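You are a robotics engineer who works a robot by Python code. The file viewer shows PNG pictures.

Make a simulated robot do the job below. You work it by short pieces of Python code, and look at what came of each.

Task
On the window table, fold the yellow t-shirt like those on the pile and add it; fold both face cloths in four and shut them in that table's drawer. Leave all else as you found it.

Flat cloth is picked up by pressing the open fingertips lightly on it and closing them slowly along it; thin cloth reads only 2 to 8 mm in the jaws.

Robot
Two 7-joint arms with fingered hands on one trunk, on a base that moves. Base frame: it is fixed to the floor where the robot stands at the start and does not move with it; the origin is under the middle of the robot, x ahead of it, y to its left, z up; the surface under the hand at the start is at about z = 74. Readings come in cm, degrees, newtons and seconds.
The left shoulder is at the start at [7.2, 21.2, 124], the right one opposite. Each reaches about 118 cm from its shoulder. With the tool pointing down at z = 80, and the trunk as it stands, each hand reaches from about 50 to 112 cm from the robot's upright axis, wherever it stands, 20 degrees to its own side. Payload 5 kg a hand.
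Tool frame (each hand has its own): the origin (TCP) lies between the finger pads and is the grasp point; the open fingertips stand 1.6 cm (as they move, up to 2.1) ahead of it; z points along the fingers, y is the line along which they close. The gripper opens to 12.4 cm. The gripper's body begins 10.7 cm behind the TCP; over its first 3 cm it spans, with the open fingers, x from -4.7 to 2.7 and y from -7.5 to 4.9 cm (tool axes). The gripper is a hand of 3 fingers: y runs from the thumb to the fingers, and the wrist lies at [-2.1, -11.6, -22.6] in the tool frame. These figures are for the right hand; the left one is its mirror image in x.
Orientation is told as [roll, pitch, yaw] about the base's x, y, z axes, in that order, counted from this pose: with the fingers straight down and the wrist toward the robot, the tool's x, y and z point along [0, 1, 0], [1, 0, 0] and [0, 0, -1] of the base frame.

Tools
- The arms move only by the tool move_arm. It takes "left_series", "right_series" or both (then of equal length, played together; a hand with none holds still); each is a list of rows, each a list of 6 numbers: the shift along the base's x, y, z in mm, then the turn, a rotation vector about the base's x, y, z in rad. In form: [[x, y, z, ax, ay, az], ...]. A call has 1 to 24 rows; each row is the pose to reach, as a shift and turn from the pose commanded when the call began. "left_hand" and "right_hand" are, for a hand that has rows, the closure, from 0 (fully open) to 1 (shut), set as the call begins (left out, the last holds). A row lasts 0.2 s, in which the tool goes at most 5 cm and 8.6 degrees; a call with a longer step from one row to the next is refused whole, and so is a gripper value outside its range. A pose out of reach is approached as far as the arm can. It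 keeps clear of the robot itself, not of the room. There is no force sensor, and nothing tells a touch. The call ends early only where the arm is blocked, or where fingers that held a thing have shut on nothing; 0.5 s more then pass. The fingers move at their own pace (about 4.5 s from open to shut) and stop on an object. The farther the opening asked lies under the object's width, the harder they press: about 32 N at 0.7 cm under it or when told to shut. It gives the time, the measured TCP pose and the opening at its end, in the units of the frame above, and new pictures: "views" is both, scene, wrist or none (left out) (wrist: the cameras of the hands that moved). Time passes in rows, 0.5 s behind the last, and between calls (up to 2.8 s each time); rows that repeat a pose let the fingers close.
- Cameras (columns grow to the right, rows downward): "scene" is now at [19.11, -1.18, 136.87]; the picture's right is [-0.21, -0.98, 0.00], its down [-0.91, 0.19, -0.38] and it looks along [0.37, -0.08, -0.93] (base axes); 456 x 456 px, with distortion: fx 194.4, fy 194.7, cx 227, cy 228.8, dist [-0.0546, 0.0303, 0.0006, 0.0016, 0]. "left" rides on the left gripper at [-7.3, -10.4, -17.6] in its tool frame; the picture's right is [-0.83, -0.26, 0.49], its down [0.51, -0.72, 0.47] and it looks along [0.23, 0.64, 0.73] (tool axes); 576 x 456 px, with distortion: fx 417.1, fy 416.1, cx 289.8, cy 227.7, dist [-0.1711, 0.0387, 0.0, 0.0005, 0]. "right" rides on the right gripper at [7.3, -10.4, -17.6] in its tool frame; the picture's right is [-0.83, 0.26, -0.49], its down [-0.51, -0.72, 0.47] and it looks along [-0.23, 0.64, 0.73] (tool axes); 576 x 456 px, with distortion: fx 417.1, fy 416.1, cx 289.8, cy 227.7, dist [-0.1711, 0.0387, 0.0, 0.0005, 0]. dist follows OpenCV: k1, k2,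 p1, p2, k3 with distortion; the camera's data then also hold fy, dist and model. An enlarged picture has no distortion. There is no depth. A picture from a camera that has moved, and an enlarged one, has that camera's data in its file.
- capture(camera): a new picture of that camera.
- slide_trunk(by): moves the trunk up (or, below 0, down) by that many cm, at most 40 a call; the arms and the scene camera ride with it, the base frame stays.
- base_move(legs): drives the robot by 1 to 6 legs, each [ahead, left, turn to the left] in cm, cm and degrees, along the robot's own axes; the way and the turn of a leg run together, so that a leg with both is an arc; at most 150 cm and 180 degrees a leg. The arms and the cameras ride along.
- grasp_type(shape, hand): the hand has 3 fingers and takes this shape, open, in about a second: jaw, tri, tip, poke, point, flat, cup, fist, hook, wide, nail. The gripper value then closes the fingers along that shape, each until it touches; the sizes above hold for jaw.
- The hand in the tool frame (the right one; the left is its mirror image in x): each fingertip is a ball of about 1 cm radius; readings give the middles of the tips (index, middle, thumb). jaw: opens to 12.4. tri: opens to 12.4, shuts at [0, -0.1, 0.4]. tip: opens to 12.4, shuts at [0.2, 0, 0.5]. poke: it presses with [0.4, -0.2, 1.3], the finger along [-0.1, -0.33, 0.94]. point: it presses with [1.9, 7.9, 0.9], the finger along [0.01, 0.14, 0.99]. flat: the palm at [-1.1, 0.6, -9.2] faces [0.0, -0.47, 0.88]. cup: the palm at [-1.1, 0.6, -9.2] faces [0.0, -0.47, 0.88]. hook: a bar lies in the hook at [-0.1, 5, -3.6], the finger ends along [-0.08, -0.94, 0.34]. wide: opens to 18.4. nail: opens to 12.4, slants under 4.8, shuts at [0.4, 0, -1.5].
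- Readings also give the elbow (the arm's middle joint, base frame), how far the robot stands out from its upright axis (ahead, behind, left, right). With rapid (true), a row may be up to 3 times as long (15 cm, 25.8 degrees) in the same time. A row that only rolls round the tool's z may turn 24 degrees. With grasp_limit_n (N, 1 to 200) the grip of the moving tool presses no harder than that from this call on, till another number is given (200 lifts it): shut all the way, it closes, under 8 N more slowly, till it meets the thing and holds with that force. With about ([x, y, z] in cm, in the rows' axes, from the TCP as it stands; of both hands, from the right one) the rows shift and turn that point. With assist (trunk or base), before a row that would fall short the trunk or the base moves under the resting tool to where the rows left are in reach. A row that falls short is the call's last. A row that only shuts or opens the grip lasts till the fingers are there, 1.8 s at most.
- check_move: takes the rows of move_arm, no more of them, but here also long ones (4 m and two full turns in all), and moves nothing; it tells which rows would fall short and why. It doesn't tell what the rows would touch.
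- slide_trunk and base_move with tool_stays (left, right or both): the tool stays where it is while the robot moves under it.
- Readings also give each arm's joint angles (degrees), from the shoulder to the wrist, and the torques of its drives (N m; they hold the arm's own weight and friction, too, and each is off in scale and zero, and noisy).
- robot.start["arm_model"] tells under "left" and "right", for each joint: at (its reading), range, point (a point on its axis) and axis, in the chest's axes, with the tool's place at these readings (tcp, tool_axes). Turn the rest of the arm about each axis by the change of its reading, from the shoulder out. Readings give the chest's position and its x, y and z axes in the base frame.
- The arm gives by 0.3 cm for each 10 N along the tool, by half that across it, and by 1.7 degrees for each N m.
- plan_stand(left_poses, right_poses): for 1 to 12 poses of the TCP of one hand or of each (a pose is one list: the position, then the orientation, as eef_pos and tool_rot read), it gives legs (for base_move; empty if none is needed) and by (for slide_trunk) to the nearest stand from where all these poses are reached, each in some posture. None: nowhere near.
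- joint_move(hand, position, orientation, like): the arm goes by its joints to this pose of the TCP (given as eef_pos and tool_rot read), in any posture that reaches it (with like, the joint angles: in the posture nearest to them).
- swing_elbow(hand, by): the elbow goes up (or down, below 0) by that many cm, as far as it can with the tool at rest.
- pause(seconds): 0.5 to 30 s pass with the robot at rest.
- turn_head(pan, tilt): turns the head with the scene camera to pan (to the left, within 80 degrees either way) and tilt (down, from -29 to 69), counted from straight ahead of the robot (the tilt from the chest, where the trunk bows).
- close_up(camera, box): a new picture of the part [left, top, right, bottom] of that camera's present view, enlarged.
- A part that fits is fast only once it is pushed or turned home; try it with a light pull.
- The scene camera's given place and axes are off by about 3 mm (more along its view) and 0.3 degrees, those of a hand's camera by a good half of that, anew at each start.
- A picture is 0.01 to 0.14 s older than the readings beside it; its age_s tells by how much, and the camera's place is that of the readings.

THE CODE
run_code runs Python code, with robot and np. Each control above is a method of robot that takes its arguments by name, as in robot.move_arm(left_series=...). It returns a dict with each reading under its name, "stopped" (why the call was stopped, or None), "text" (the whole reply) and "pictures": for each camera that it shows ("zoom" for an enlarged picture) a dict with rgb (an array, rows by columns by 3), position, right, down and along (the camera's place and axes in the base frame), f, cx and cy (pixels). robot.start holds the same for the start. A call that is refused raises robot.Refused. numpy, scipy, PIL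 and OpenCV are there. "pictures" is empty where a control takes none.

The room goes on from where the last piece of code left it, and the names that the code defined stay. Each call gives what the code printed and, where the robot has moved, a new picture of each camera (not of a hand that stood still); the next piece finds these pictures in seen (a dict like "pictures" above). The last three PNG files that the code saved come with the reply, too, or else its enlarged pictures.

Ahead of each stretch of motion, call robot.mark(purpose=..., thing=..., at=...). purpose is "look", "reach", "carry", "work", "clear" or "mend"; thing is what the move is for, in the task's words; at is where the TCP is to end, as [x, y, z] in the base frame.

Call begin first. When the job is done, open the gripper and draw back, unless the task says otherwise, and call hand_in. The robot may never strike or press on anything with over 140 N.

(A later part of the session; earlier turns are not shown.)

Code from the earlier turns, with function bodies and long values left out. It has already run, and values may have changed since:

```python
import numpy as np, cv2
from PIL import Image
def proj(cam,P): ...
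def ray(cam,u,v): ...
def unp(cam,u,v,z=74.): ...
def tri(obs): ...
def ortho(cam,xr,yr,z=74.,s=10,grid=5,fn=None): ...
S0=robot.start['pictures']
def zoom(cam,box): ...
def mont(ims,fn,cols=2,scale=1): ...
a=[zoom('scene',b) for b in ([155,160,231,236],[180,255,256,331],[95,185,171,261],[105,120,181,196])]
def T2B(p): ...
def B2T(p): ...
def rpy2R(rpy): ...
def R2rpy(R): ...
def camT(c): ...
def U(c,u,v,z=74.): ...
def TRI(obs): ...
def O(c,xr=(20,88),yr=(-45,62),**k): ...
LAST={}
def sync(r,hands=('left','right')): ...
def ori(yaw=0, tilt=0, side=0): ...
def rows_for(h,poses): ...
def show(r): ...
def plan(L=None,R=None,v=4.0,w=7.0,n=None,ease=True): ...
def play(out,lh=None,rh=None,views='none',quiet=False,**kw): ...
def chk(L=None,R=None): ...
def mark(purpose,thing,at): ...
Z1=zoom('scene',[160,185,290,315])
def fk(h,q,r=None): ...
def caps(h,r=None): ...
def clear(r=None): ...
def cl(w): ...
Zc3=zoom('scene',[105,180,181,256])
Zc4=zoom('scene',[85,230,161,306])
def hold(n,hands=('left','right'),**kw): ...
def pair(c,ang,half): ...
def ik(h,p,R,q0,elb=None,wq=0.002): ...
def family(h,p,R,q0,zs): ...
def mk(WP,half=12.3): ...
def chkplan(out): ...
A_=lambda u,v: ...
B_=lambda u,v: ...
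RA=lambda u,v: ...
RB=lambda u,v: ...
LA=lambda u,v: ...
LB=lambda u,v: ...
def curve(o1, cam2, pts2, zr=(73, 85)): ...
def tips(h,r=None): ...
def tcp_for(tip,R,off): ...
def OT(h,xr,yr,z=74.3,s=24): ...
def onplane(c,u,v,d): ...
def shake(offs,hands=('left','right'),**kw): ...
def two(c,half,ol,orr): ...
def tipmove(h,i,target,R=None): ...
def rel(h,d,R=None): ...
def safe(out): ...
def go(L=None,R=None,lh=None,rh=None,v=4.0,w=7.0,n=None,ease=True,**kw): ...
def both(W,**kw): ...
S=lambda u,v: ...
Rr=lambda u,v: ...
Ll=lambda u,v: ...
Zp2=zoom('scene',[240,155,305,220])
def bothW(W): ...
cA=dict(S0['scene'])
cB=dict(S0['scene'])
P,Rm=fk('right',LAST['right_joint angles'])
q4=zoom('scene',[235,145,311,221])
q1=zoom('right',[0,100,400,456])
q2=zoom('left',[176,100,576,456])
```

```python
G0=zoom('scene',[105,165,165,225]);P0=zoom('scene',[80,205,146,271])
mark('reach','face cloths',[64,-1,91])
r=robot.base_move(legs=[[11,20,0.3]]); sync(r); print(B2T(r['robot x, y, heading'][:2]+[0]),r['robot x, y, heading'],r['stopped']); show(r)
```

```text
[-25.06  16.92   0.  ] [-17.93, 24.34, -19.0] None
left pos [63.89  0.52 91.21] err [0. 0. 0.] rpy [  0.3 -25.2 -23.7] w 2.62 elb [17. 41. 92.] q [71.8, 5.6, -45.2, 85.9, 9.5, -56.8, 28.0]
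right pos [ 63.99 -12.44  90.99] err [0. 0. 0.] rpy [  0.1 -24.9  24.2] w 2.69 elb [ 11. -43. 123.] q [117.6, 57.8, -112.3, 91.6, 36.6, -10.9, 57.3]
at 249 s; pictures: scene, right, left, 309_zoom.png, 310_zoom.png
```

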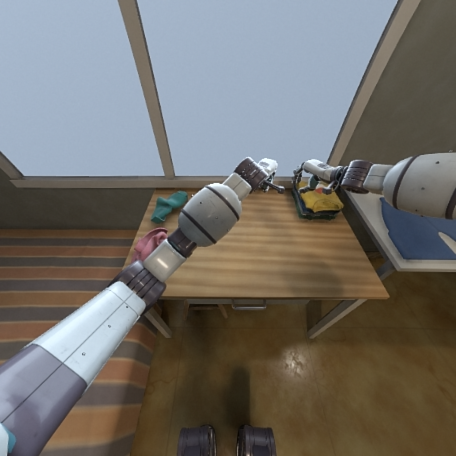

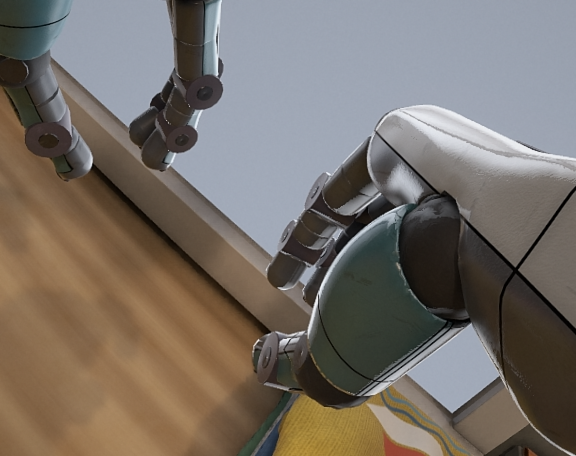

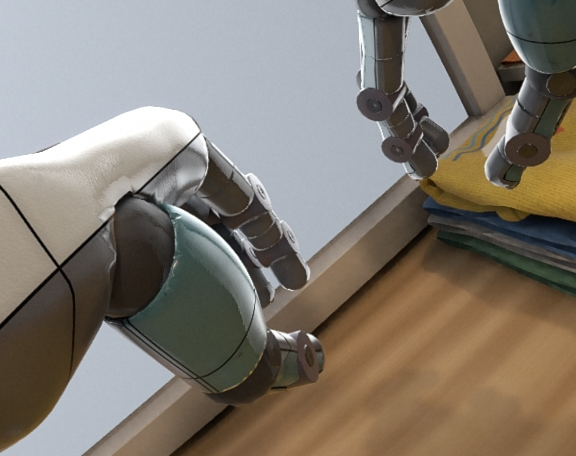

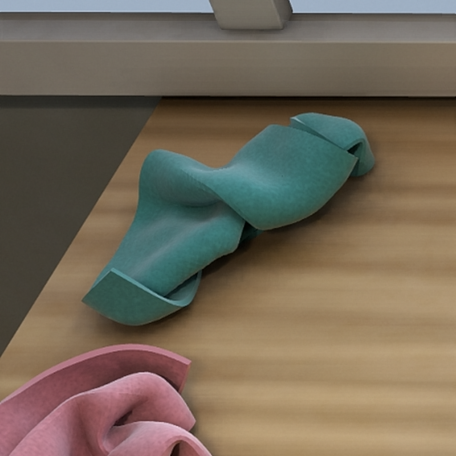

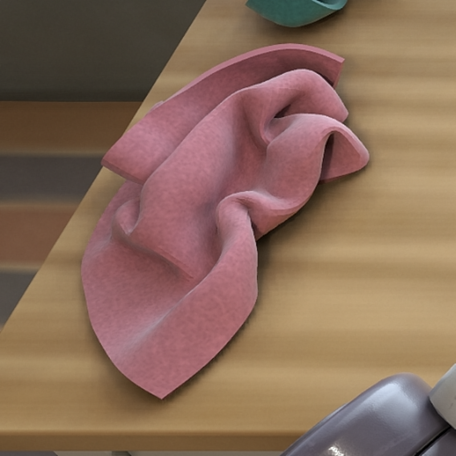

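```python
C4=lambda u,v:(Zc4,(u-684)/1.5,v/1.5);C3=lambda u,v:(Zc3,u/1.5,v/1.5)
print('pink A',TRI([C4(908,660),(P0,162,398)]))
print('pink B',TRI([C4(813,275),(P0,102,162)]))
print('pink C',TRI([C4(1167,88),(P0,344,58),(a[2],252,515-456)]))
print('pink right bulge',TRI([C4(1208,245),(P0,369,157),(a[2],286,645-456)]))
print('pink left nub',TRI([C4(898,155),(P0,162,100)]))
print('green n1',TRI([C3(197,400),(G0,112,269),(a[3],565-456,782-456)]))
print('green n2',TRI([C3(155,436),(G0,82,302),(a[3],545-456,803-456)]))
print('green f1',TRI([C3(514,224),(G0,357,159),(a[3],819-456,644-456),(S0['left'],511,227)]))
print('green f2',TRI([C3(428,173),(G0,292,117),(a[3],748-456,585-456)]))
G1=zoom('scene',[140,175,200,235])
mont([cv2.resize(i['rgb'],(684,684),interpolation=cv2.INTER_CUBIC) for i in (G0,G1,a[3],P0)],'m1.png')
Image.fromarray(cv2.resize(S0['left']['rgb'][130:456,240:540],None,fx=2.5,fy=2.5,interpolation=cv2.INTER_CUBIC)).save('m2.png')
```

```text
pink A (array([25.46, 45.54, 74.74]), array([0.02, 0.02]))
pink B (array([39.52, 53.03, 79.71]), array([0.02, 0.02]))
pink C (array([51.4 , 42.73, 77.45]), array([0.04, 0.05, 0.04]))
pink right bulge (array([44.  , 39.3 , 75.25]), array([0.03, 0.09, 0.11]))
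pink left nub (array([47.79, 54.22, 76.93]), array([0.01, 0.01]))
green n1 (array([57.29, 48.88, 80.06]), array([0.07, 0.04, 0.05]))
green n2 (array([57.86, 52.39, 76.74]), array([0.07, 0.13, 0.14]))
green f1 (array([71.16, 36.92, 78.92]), array([0.22, 0.11, 0.21, 0.22]))
green f2 (array([74.71, 42.3 , 79.91]), array([0.07, 0.07, 0.04]))
at 249 s; pictures: m1.png, m2.png
```

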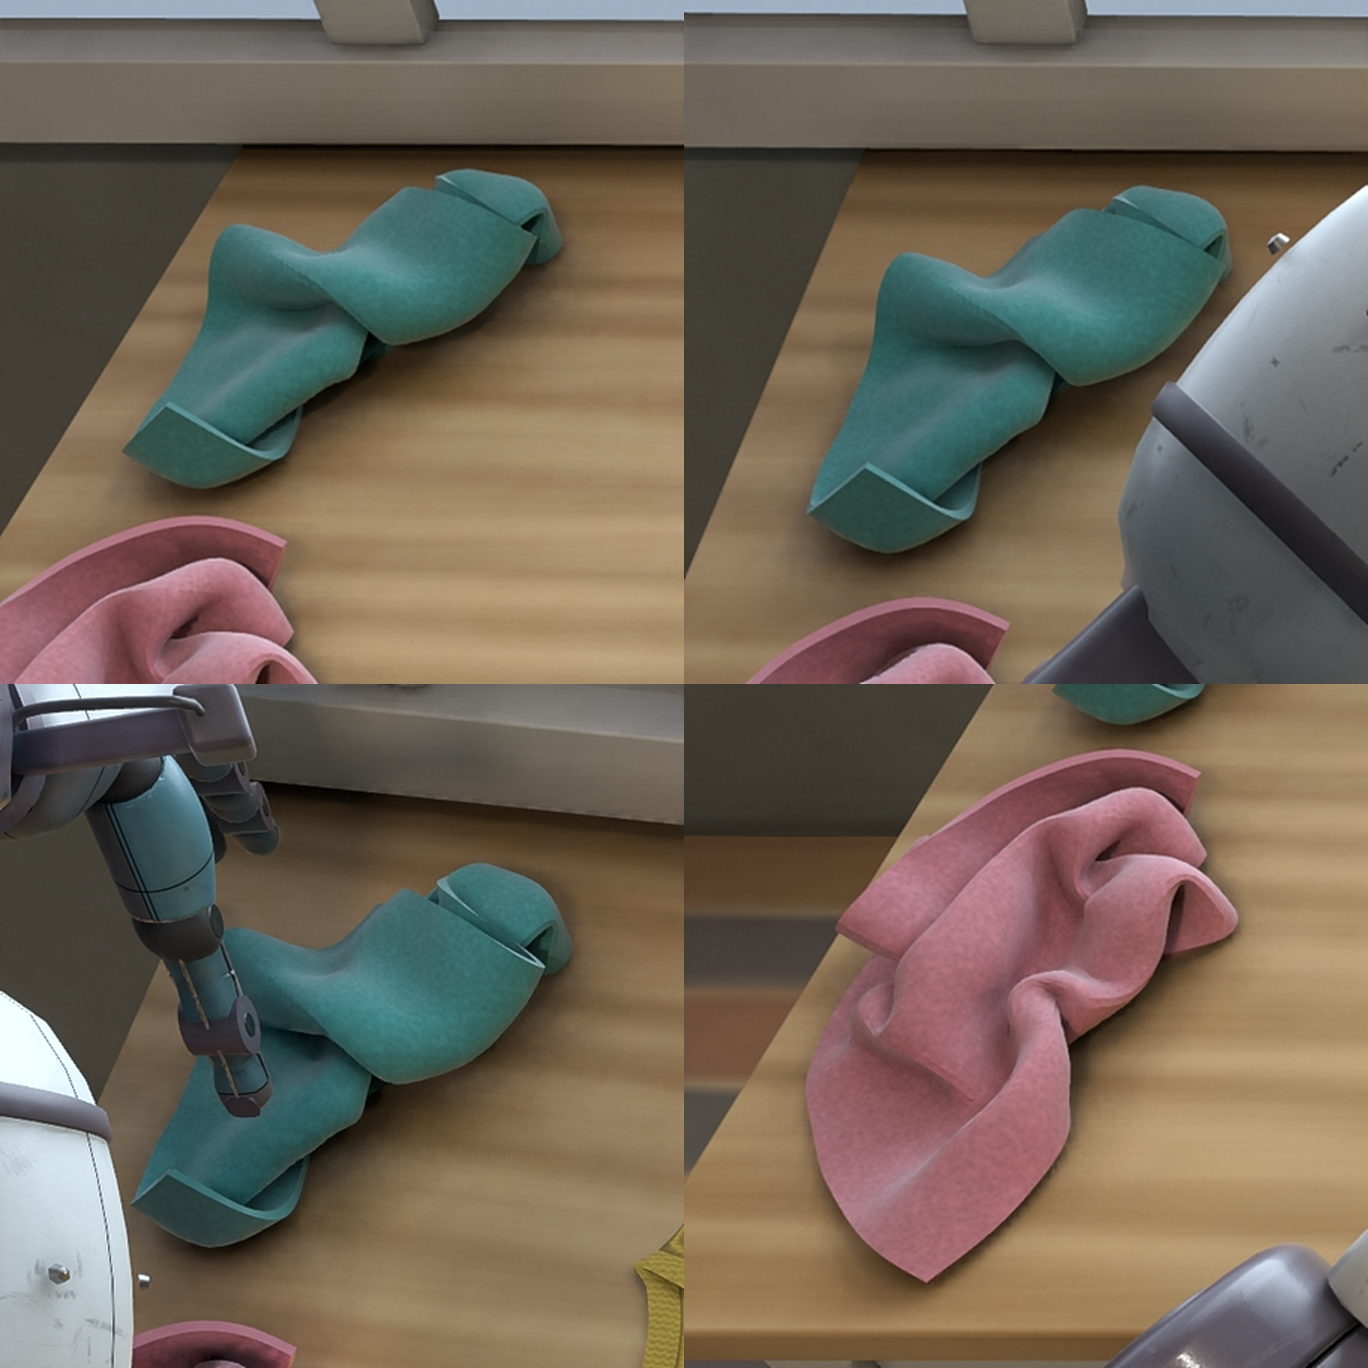

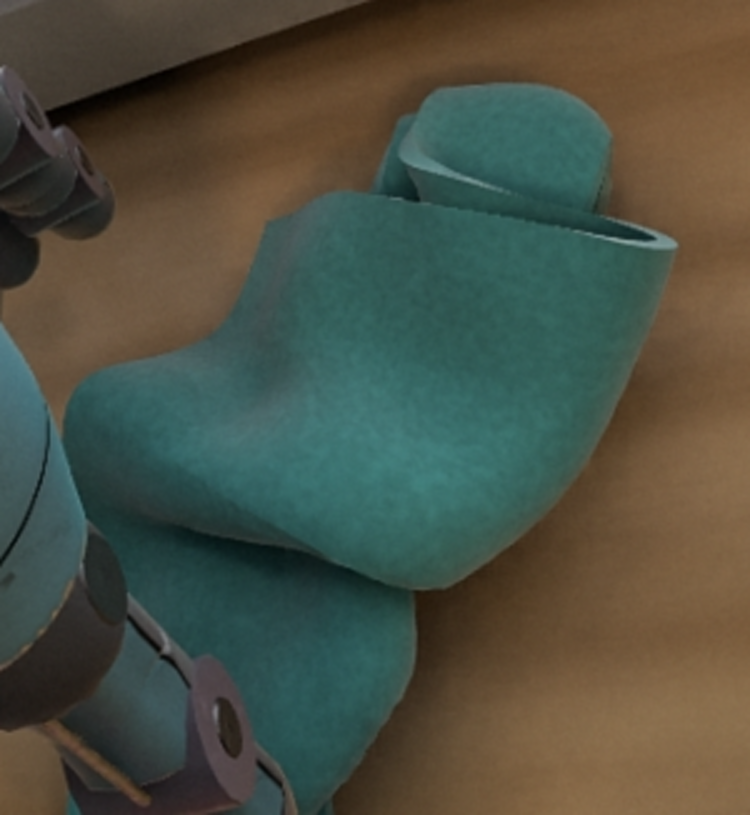

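```python
mark('reach','pink face cloth',[48,46,90])
r=go(L=[([56,26,93],ori(-30,12)),([49,47,90],ori(-35,0))],R=[([50,8,92],ori(45,12)),([35,32,87],ori(70,0))],lh=cl(3.5),rh=cl(3),v=4.3,views='both');print(clear())
P1=zoom('scene',[115,215,181,281])
mont([P1,zoom('left',[200,130,576,456]),zoom('right',[60,60,400,400])],'m1.png',scale=1.2)
```

```text
left pos [49.04 47.05 89.97] err [ 0.04  0.05 -0.03] rpy [  0.    0.  -34.8] w 3.33 elb [  3.  74. 100.] q [62.6, 51.1, -29.9, 104.0, 64.5, -71.0, -4.1]
right pos [35.14 32.04 86.96] err [ 0.14  0.04 -0.04] rpy [ 0.   0.  69.9] w 3.01 elb [ 28. -15. 135.] q [133.1, 17.3, -127.9, 110.5, 65.3, -21.0, 41.4]
[(10.8, 'cam', 'hand'), (12.3, 'cam', 'fing')]
at 253 s; pictures: scene, right, left, m1.png
```

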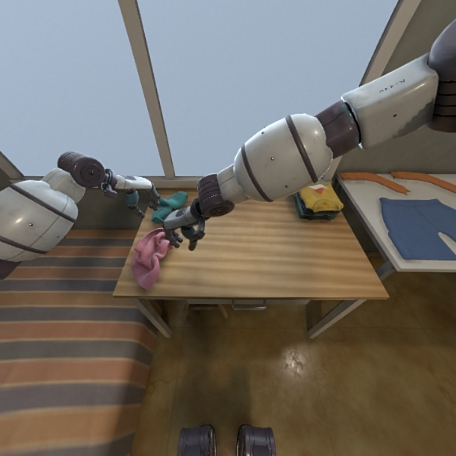

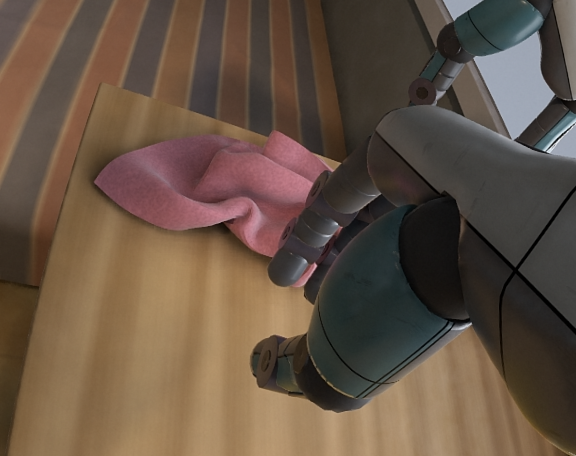

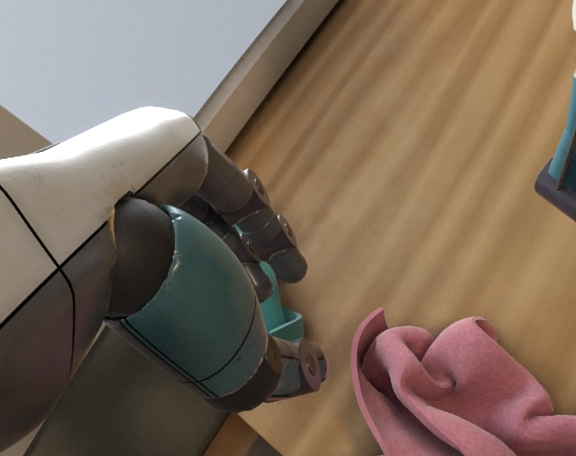

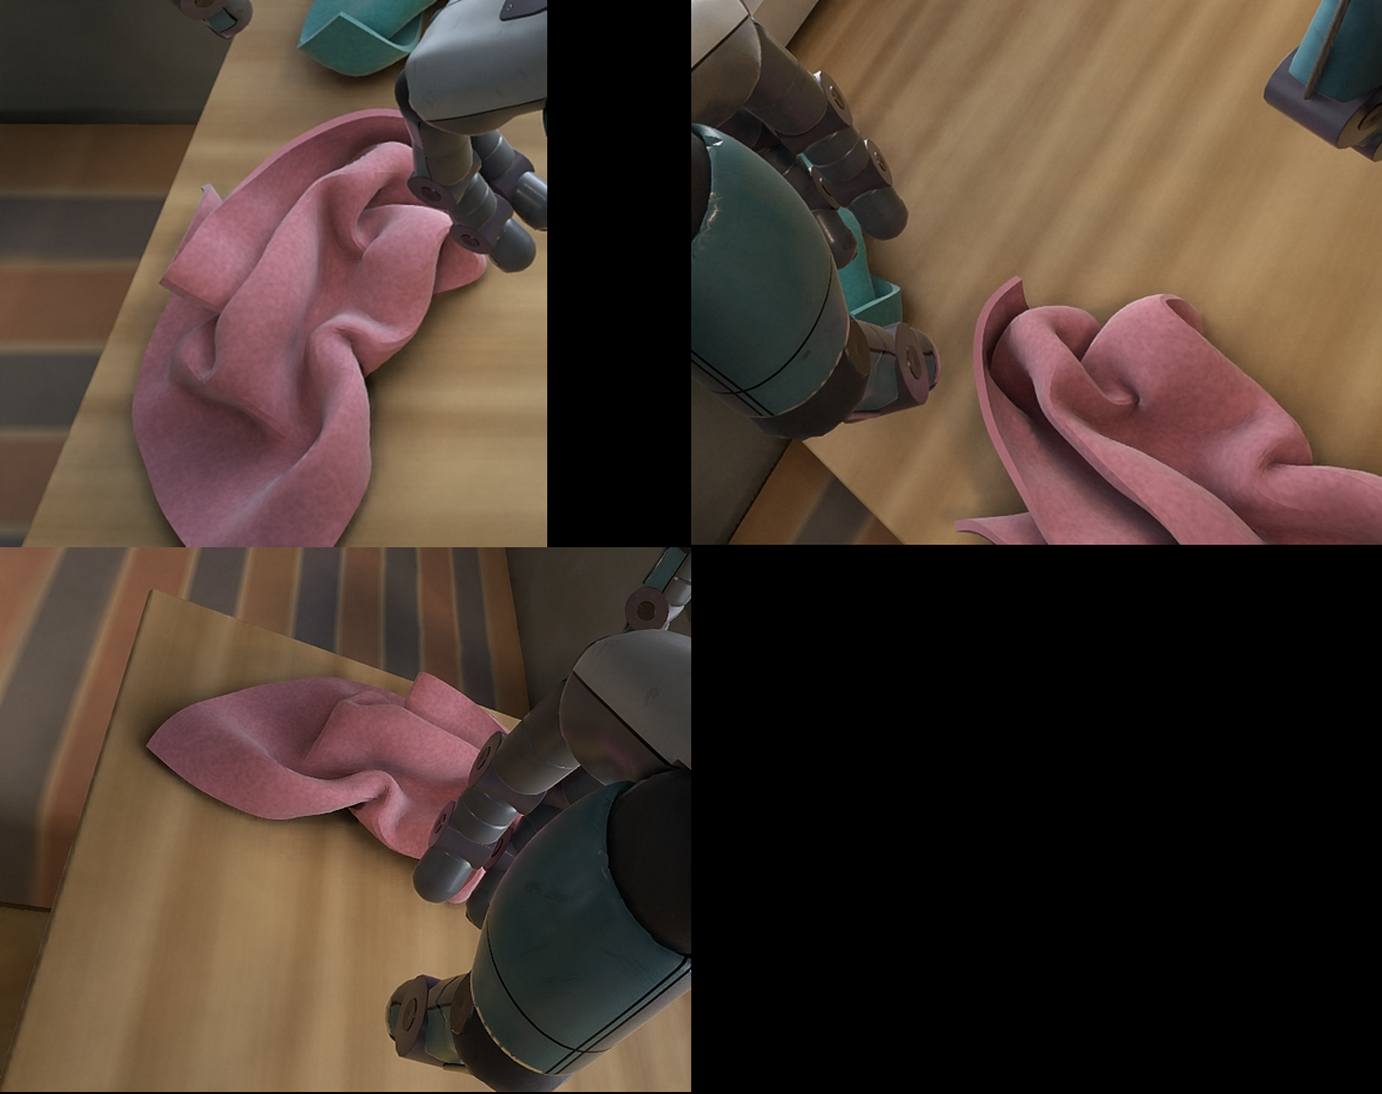

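```python
print(TRI([(P1,204/1.2,186/1.2),(P0,162,100),C4(898,155)]))
r=robot.swing_elbow(hand='right',by=-28); LAST.update(r)
r=go(L=[([47,54.5,84],ori(-90))],R=[([28,45,80],ori(80))],lh=cl(2.6),rh=cl(2.6),v=3,views='both');print(clear())
P1=zoom('scene',[110,215,176,281]);q2=zoom('left',[150,200,450,456]);q1=zoom('right',[140,200,440,456])
mont([P1,q2,q1,OT('right',(18,38),(36,56),s=22)],'m1.png',scale=1.2)
```

```text
(array([48.47, 54.98, 76.06]), array([0.14, 0.13, 0.08]))
left pos [47.06 54.58 83.94] err [ 0.06  0.08 -0.06] rpy [  0.    0.2 -90. ] w 2.57 elb [  6.  73. 101.] q [68.1, 48.7, -32.7, 80.7, 93.1, -89.8, -73.9]
right pos [28.11 45.05 79.93] err [ 0.11  0.05 -0.07] rpy [ 0.2  0.2 79.9] w 2.42 elb [ 25. -11. 103.] q [90.5, 12.7, -88.3, 102.8, 56.8, -55.3, 11.9]
[(13.2, 'hand', 'hand'), (13.6, 'fing', 'hand')]
at 258 s; pictures: scene, right, left, m1.png
```

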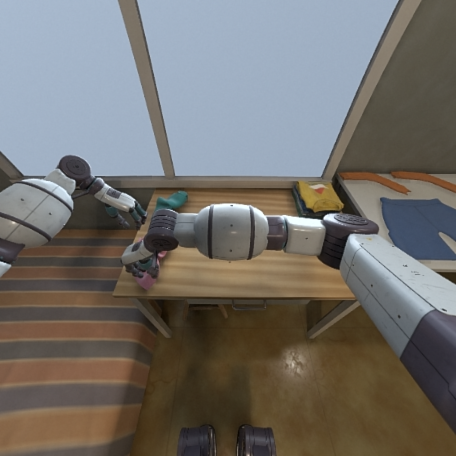

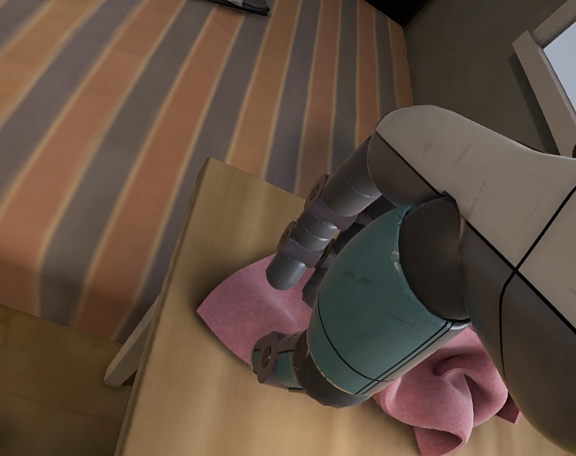

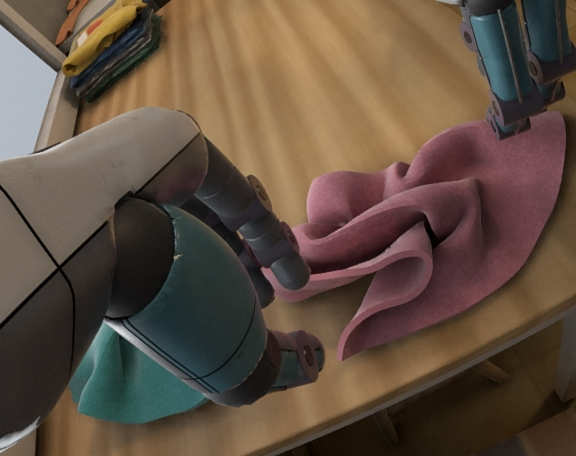

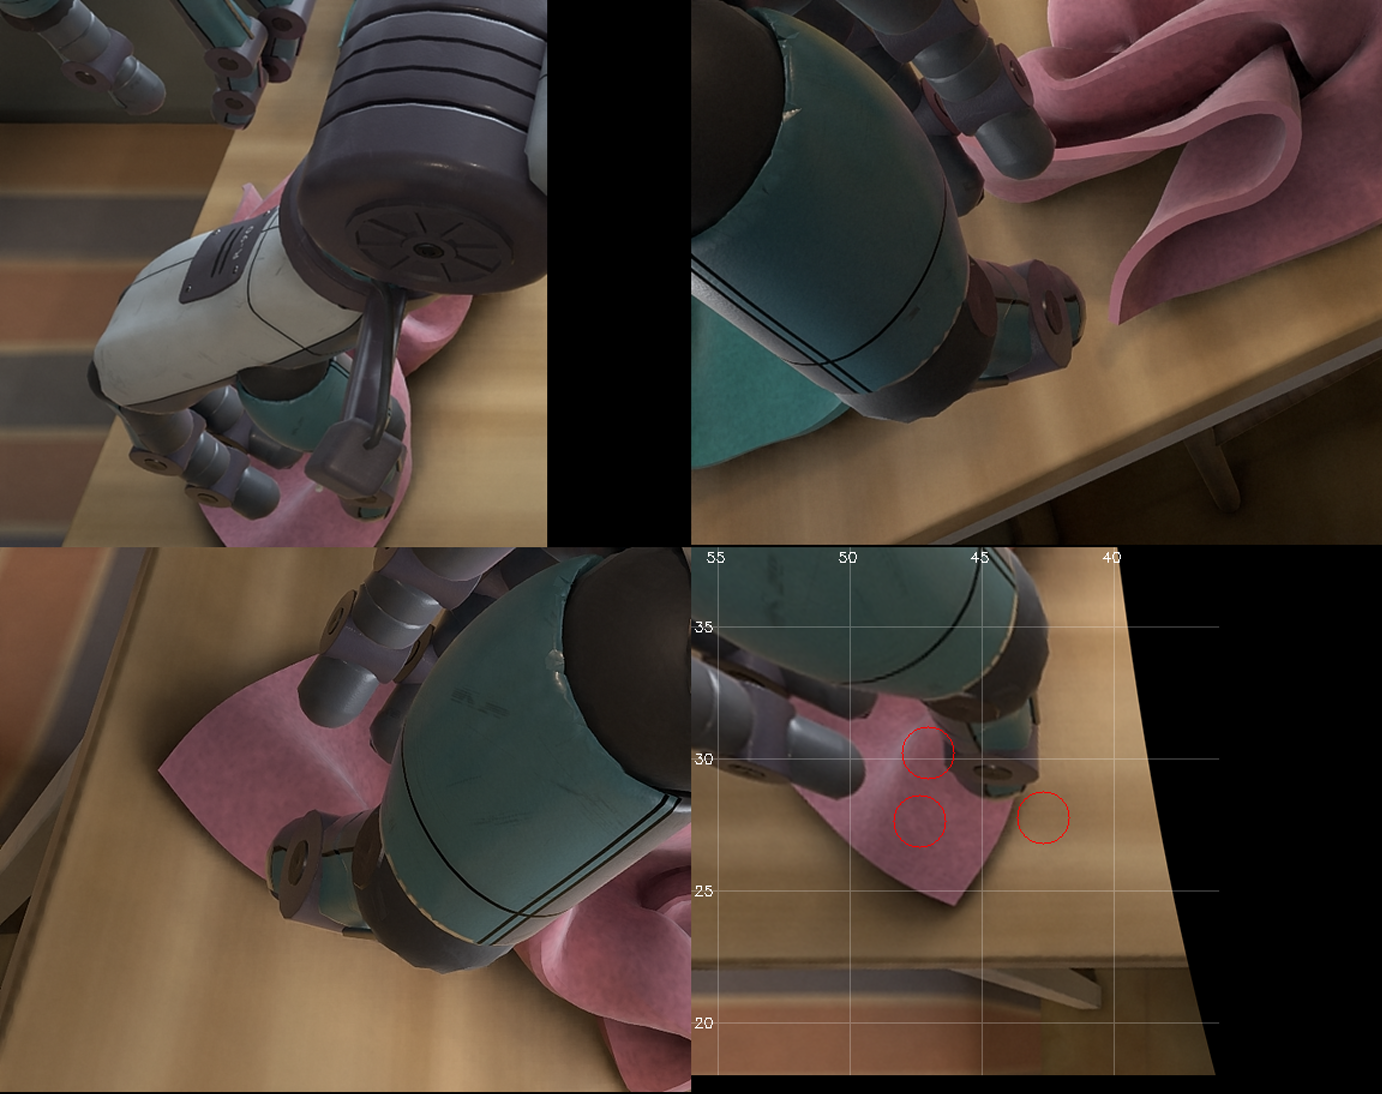

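```python
Lq=lambda u,v:(q2,(u-691)/1.2,v/1.2)
print('D',U(*Lq(1118,322),74.1),U(*Lq(1118,322),75), 'edge',U(*Lq(1200,293),74.2),U(*Lq(1300,255),74.2))
top=[Lq(*p)[1:] for p in [(1118,320),(1115,280),(1135,245),(1165,222),(1220,205),(1270,180),(1292,135)]]
P1old=Zc4
print('nub',curve(C4(898,155),q2,top),curve((P0,162,100),q2,top),curve((P1,247/1.2,184/1.2),q2,top))
cfl=[Lq(*p)[1:] for p in [(1050,160),(1120,145),(1180,125),(1230,100),(1280,105)]]
for p in [(850,230),(900,180),(950,135),(1000,105)]: print('C flap top',curve(C4(*p),q2,cfl))
print('C flap foot',U(*Lq(1060,193),74.2),U(*Lq(1150,165),74.2))
print(tips('left'))
```

```text
D [48.29 54.22 74.1 ] [48.01 54.57 75.  ] edge [45.16 54.63 74.2 ] [41.61 54.99 74.2 ]
nub (array([47.52, 53.92, 77.3 ]), np.float64(16.0)) (array([47.42, 53.9 , 77.3 ]), np.float64(14.1)) (array([47.21, 54.07, 77.5 ]), np.float64(10.2))
C flap top (array([41.47, 52.1 , 80.15]), np.float64(0.9))
C flap top (array([44.38, 51.41, 79.7 ]), np.float64(0.4))
C flap top (array([46.99, 50.36, 79.5 ]), np.float64(3.2))
C flap top (array([49.02, 49.05, 79.1 ]), np.float64(48.0))
C flap foot [48.66 48.55 74.2 ] [44.89 49.4  74.2 ]
[[46.14 52.29 83.41]
 [48.53 52.29 83.51]
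 [47.09 56.85 83.65]]
at 258 s; pictures: none, as the robot has not moved
```

```python
r=go(L=[([46.6,54.3,80],None),([46.6,54.3,76.0],None)],R=[([26.9,46.5,78],None),([26.9,46.5,75.6],None)],v=1.6,views='both')
q2=zoom('left',[200,220,450,420]);q1=zoom('right',[160,220,410,420])
mont([q2,q1],'m1.png',scale=1.2)
```

```text
left pos [46.66 54.37 75.89] err [ 0.06  0.07 -0.11] rpy [  0.    0.2 -89.9] w 2.57 elb [ 5. 72. 99.] q [64.4, 46.7, -34.2, 76.6, 91.2, -85.1, -79.2]
right pos [27.   46.63 75.93] err [0.1  0.13 0.33] rpy [ 0.1 -0.3 79.9] w 2.79 elb [ 24.  -9. 101.] q [87.6, 10.9, -90.2, 100.1, 53.2, -52.8, 12.4]
at 261 s; pictures: scene, right, left, m1.png
```

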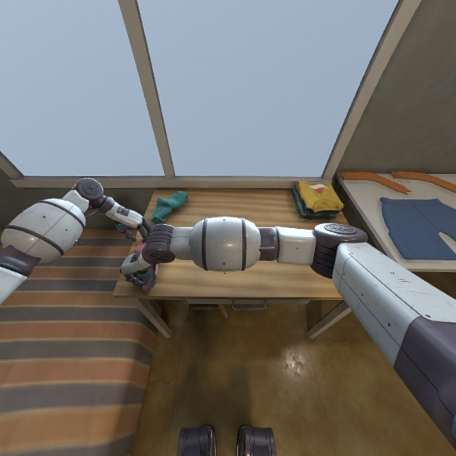

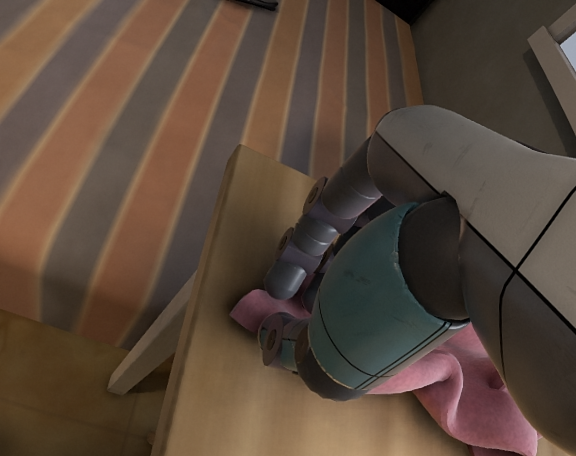

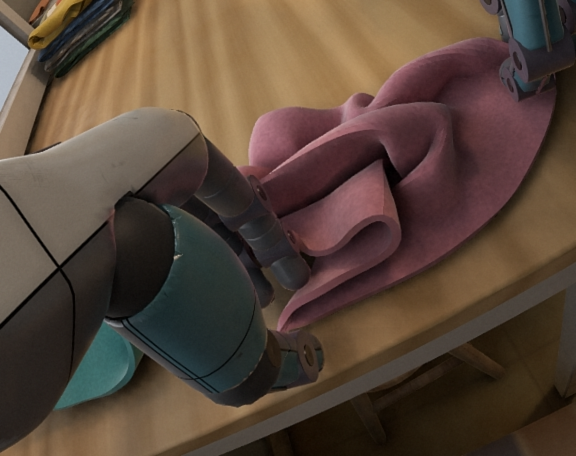

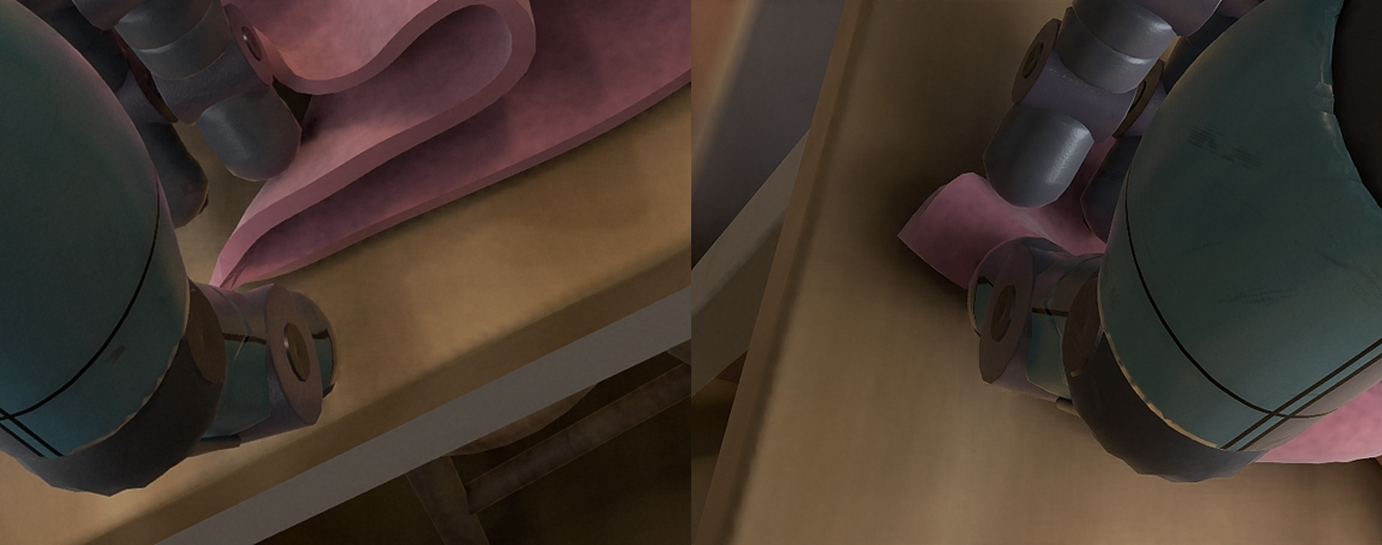

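```python
r=hold(7,lh=1,rh=1);print(r['left_fingertips'],r['right_fingertips'])
mark('work','pink face cloth',[52,40,92])
r=go(L=[([47,53.8,80],None),([50,47,92],ori(-85))],R=[([27.2,46.3,80],None),([27.8,42,92],ori(80))],v=2.6,views='both');print(clear(),r['left_fingertips'],r['right_fingertips'])
```

```text
left pos [46.63 54.37 75.85] err [ 0.03  0.07 -0.15] rpy [  0.    0.2 -89.9] w 0.0 elb [ 5. 72. 99.] q [64.3, 46.7, -34.2, 76.6, 91.1, -85.1, -79.1]
right pos [26.93 46.66 75.84] err [0.03 0.16 0.24] rpy [ 0.2 -0.1 80. ] w 0.42 elb [ 24.  -9. 101.] q [87.6, 10.9, -90.3, 100.0, 53.4, -52.8, 12.3]
[[-0.99, 0.72, 0.55], [1.53, -0.23, 0.18], [0.06, -1.14, 0.37]] [[0.41, 1.02, 0.44], [-1.58, 0.75, 0.3], [0.08, -0.8, 0.2]]
left pos [50.08 47.05 91.98] err [ 0.08  0.05 -0.02] rpy [ -0.1   0.2 -84.9] w 0.0 elb [ 10.  70. 102.] q [75.1, 44.3, -33.6, 85.0, 90.4, -90.7, -59.0]
right pos [27.89 42.07 91.94] err [ 0.09  0.07 -0.06] rpy [ 0.1  0.2 80. ] w 0.41 elb [ 27. -14. 109.] q [97.9, 16.0, -82.3, 111.1, 64.9, -62.7, 14.5]
[(13.4, 'cam', 'hand'), (13.6, 'fore', 'hand')] [[-1.0, 0.56, 0.63], [1.53, -0.23, 0.18], [0.09, -0.95, 0.41]] [[0.41, 1.02, 0.44], [-1.58, 0.75, 0.3], [0.08, -0.8, 0.2]]
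at 268 s; pictures: scene, right, left
```

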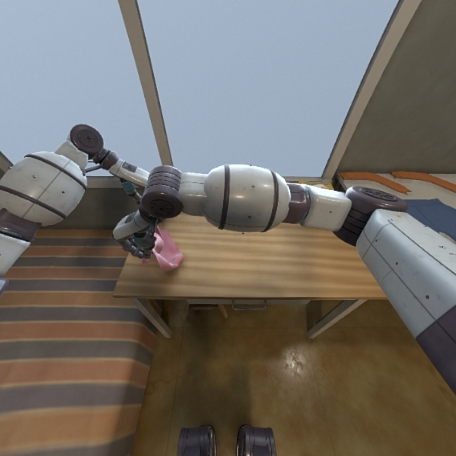

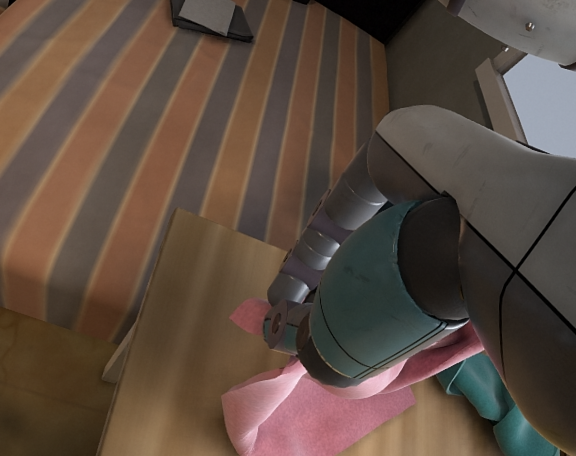

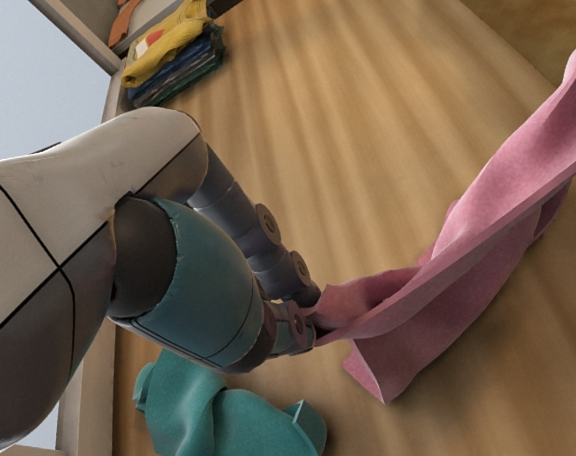

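```python
WP=[((42,37,102),35,ori(-62),ori(85)),((41,26,106),70,ori(-28),ori(90)),((36,19,106),90,ori(-5),ori(92))]
r=go(*mk(WP,half=11.5),v=3,views='both');print(clear())
Z=zoom('scene',[150,150,300,300])
```

```text
left pos [ 36.08  30.53 105.95] err [ 0.08  0.03 -0.05] rpy [-0.2  0.  -5.1] w 0.0 elb [ 13.  70. 106.] q [82.6, 43.9, -43.0, 133.3, 49.0, -105.1, 57.5]
right pos [ 36.11   7.58 105.9 ] err [ 0.11  0.08 -0.1 ] rpy [ 0.2  0.2 91.9] w 0.4 elb [ 14. -39. 117.] q [102.0, 51.1, -65.2, 113.4, 105.6, -74.0, -31.8]
[(14.3, 'cam', 'hand'), (15.7, 'hand', 'hand')]
at 272 s; pictures: scene, right, left, 339_zoom.png
```

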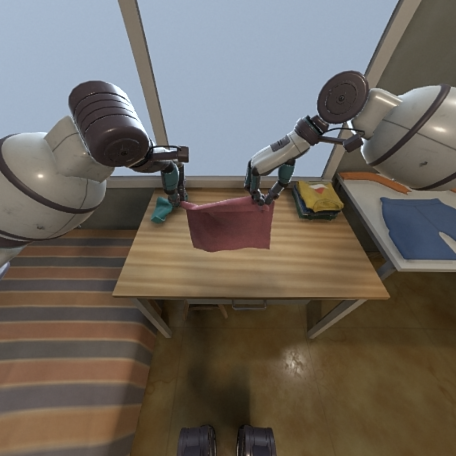

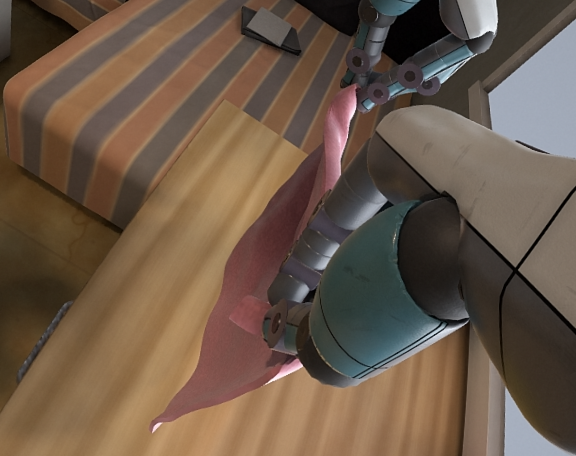

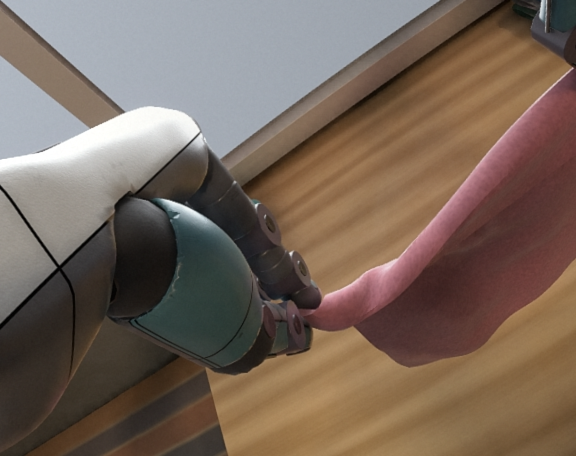

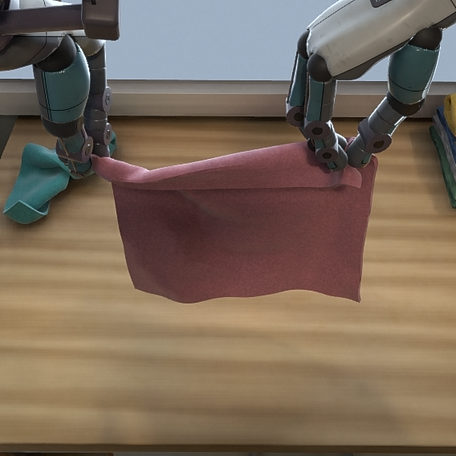

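```python
q3=zoom('scene',[165,180,231,260]);q4=zoom('scene',[225,180,291,260]);q2=zoom('left',[280,200,530,400]);q1=zoom('right',[100,60,400,456])
mont([q3,q4,q2,q1],'m1.png',scale=1.2)
```

```text
at 276 s; pictures: m1.png
```

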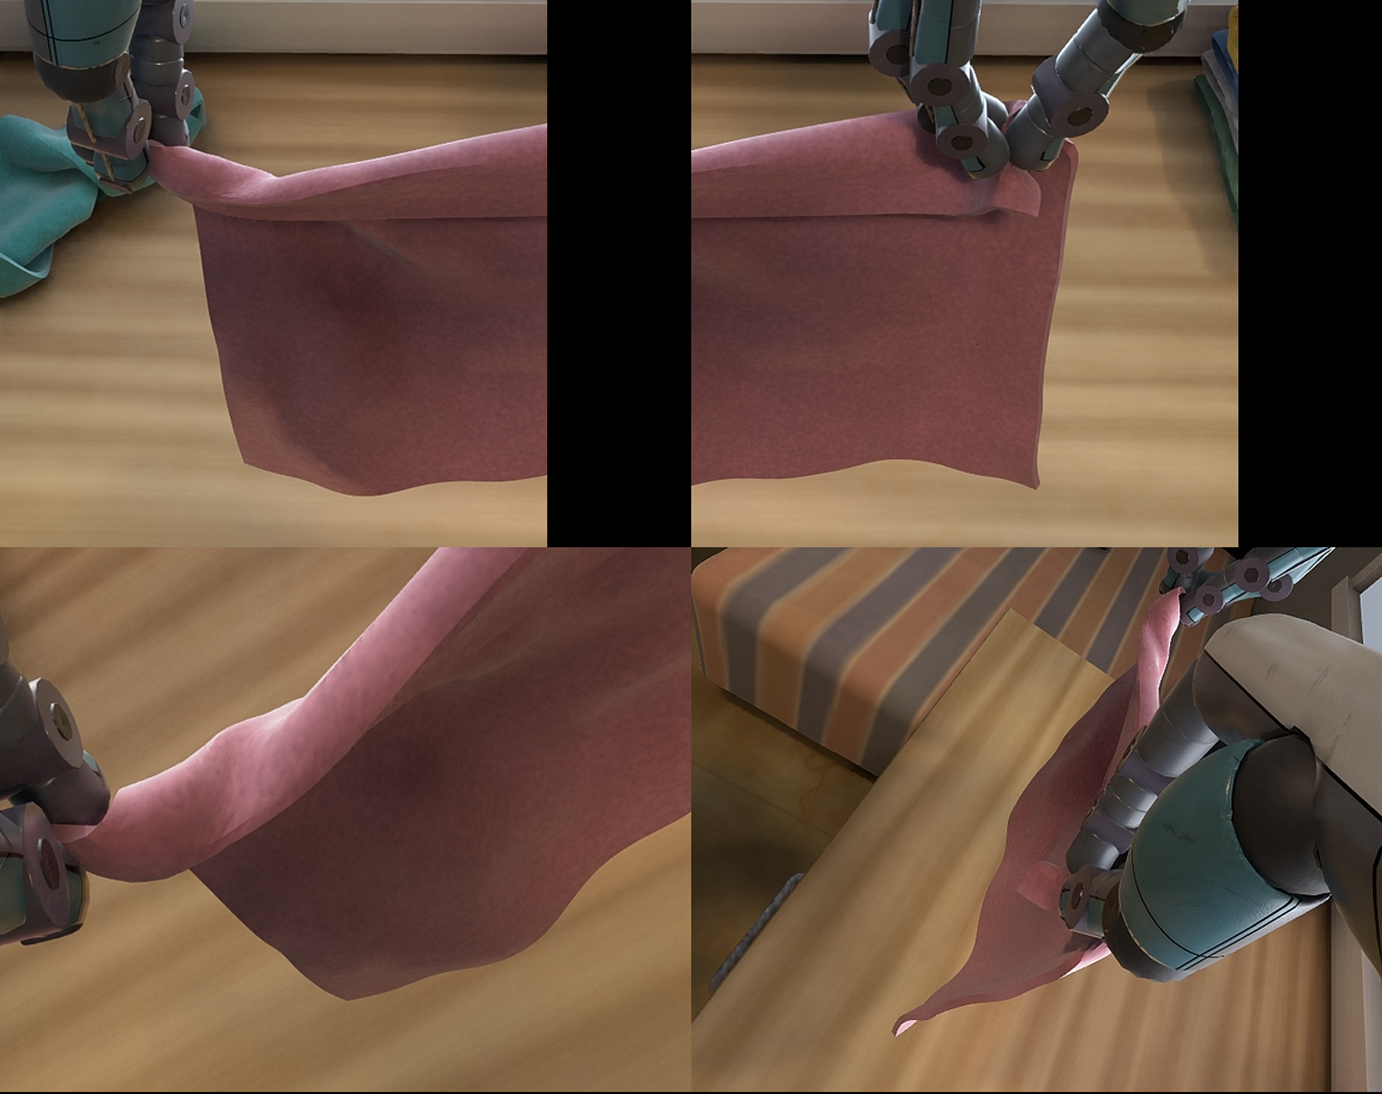

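```python
print('BL',TRI([(q3,245/1.2,462/1.2),(q2,347/1.2,(999-547)/1.2)]))
print('BR',TRI([(q4,(1037-691)/1.2,489/1.2),(q1,(895-691)/1.2,(1036-547)/1.2)]))
print('TR apex',TRI([(q4,(1037-691)/1.2,215/1.2),(q1,(1017-691)/1.2,(888-547)/1.2)]))
```

```text
BL (array([36.44, 29.1 , 84.99]), array([0.08, 0.08]))
BR (array([34.62,  3.23, 85.33]), array([0.1, 0.1]))
TR apex (array([ 33.49,   6.49, 104.75]), array([0.13, 0.13]))
at 276 s; pictures: none, as the robot has not moved
```

```python
OL,OR=ori(-5),ori(92)
W=[(35.5,19,98),(39,19,93.8),(45,18.8,89),(51,18.6,84.5)]
r=go([(np.array(c)+[0,11.5,0],OL) for c in W],[(np.array(c)-[0,11.5,0],OR) for c in W],v=2.6,views='both')
Z=zoom('scene',[170,190,290,300]);O(Z,z=74.4,xr=(26,66),yr=(-5,40),s=16,fn='o1.png');
```

```text
left pos [51.09 30.06 84.45] err [ 0.09 -0.04 -0.05] rpy [ 0.   0.3 -5.1] w 0.0 elb [12. 66. 99.] q [73.9, 39.2, -54.6, 107.1, 32.8, -78.1, 48.4]
right pos [51.08  7.14 84.44] err [ 0.08  0.04 -0.06] rpy [ 0.1  0.  92. ] w 0.4 elb [ 18. -31. 108.] q [91.6, 39.0, -71.1, 83.7, 100.5, -67.4, -56.3]
at 279 s; pictures: scene, right, left, o1.png
```

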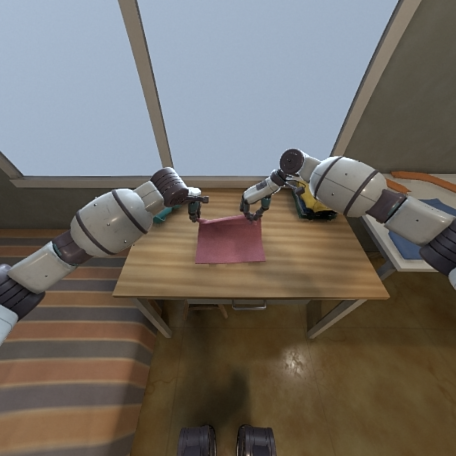

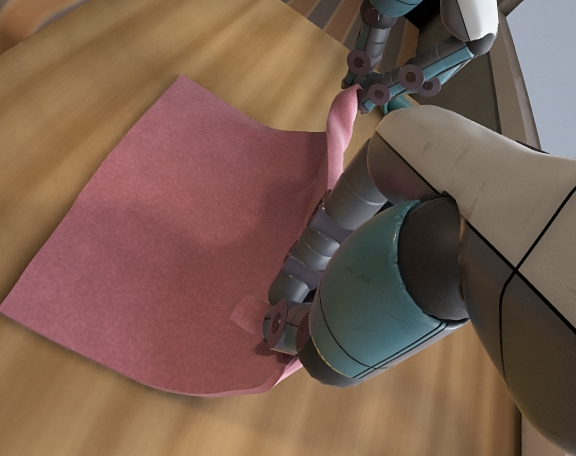

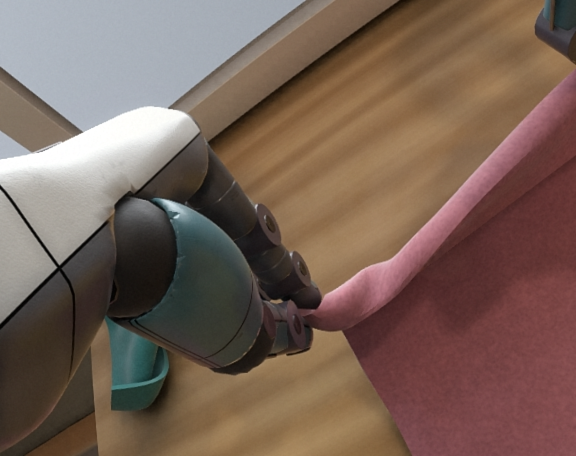

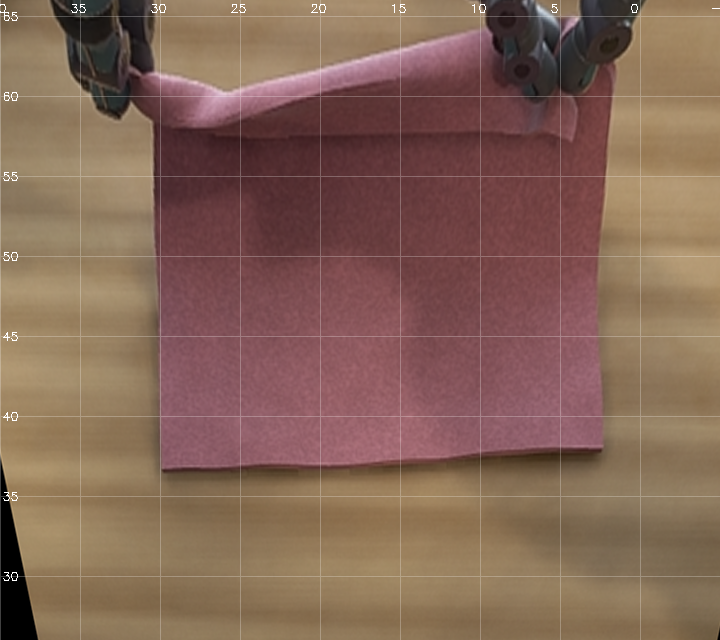

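```python
L=[([45,29.7,83.7],ori(5,3)),([40.2,29.2,80.8],ori(15,7)),([37.8,28.9,77.6],ori(22,10))]
R=[([46.3,6.5,83.5],ori(93)),([42.4,5.5,80.6],ori(94)),([40.4,4.9,77.3],ori(95))]
r=go(L,R,v=2.0,views='both');print(clear())
Z=zoom('scene',[180,205,280,290]);q2=zoom('left',[250,150,576,420]);q1=zoom('right',[60,60,420,420])
mont([Z,O(Z,z=75,xr=(28,62),yr=(-3,38),s=13.4),q2,q1],'m1.png',scale=1.2)
```

```text
left pos [37.8  28.84 77.53] err [-0.   -0.06 -0.07] rpy [-0.1 -9.8 22.1] w 0.0 elb [ 4. 65. 91.] q [58.9, 37.1, -60.9, 122.9, -0.9, -98.5, 81.6]
right pos [40.52  4.99 77.26] err [ 0.12  0.09 -0.04] rpy [-0.1  0.  94.7] w 0.4 elb [ 12. -37. 106.] q [83.2, 47.6, -73.0, 97.7, 96.8, -60.5, -56.0]
[(11.1, 'cam', 'hand'), (12.6, 'cam', 'fing')]
at 282 s; pictures: scene, right, left, m1.png
```

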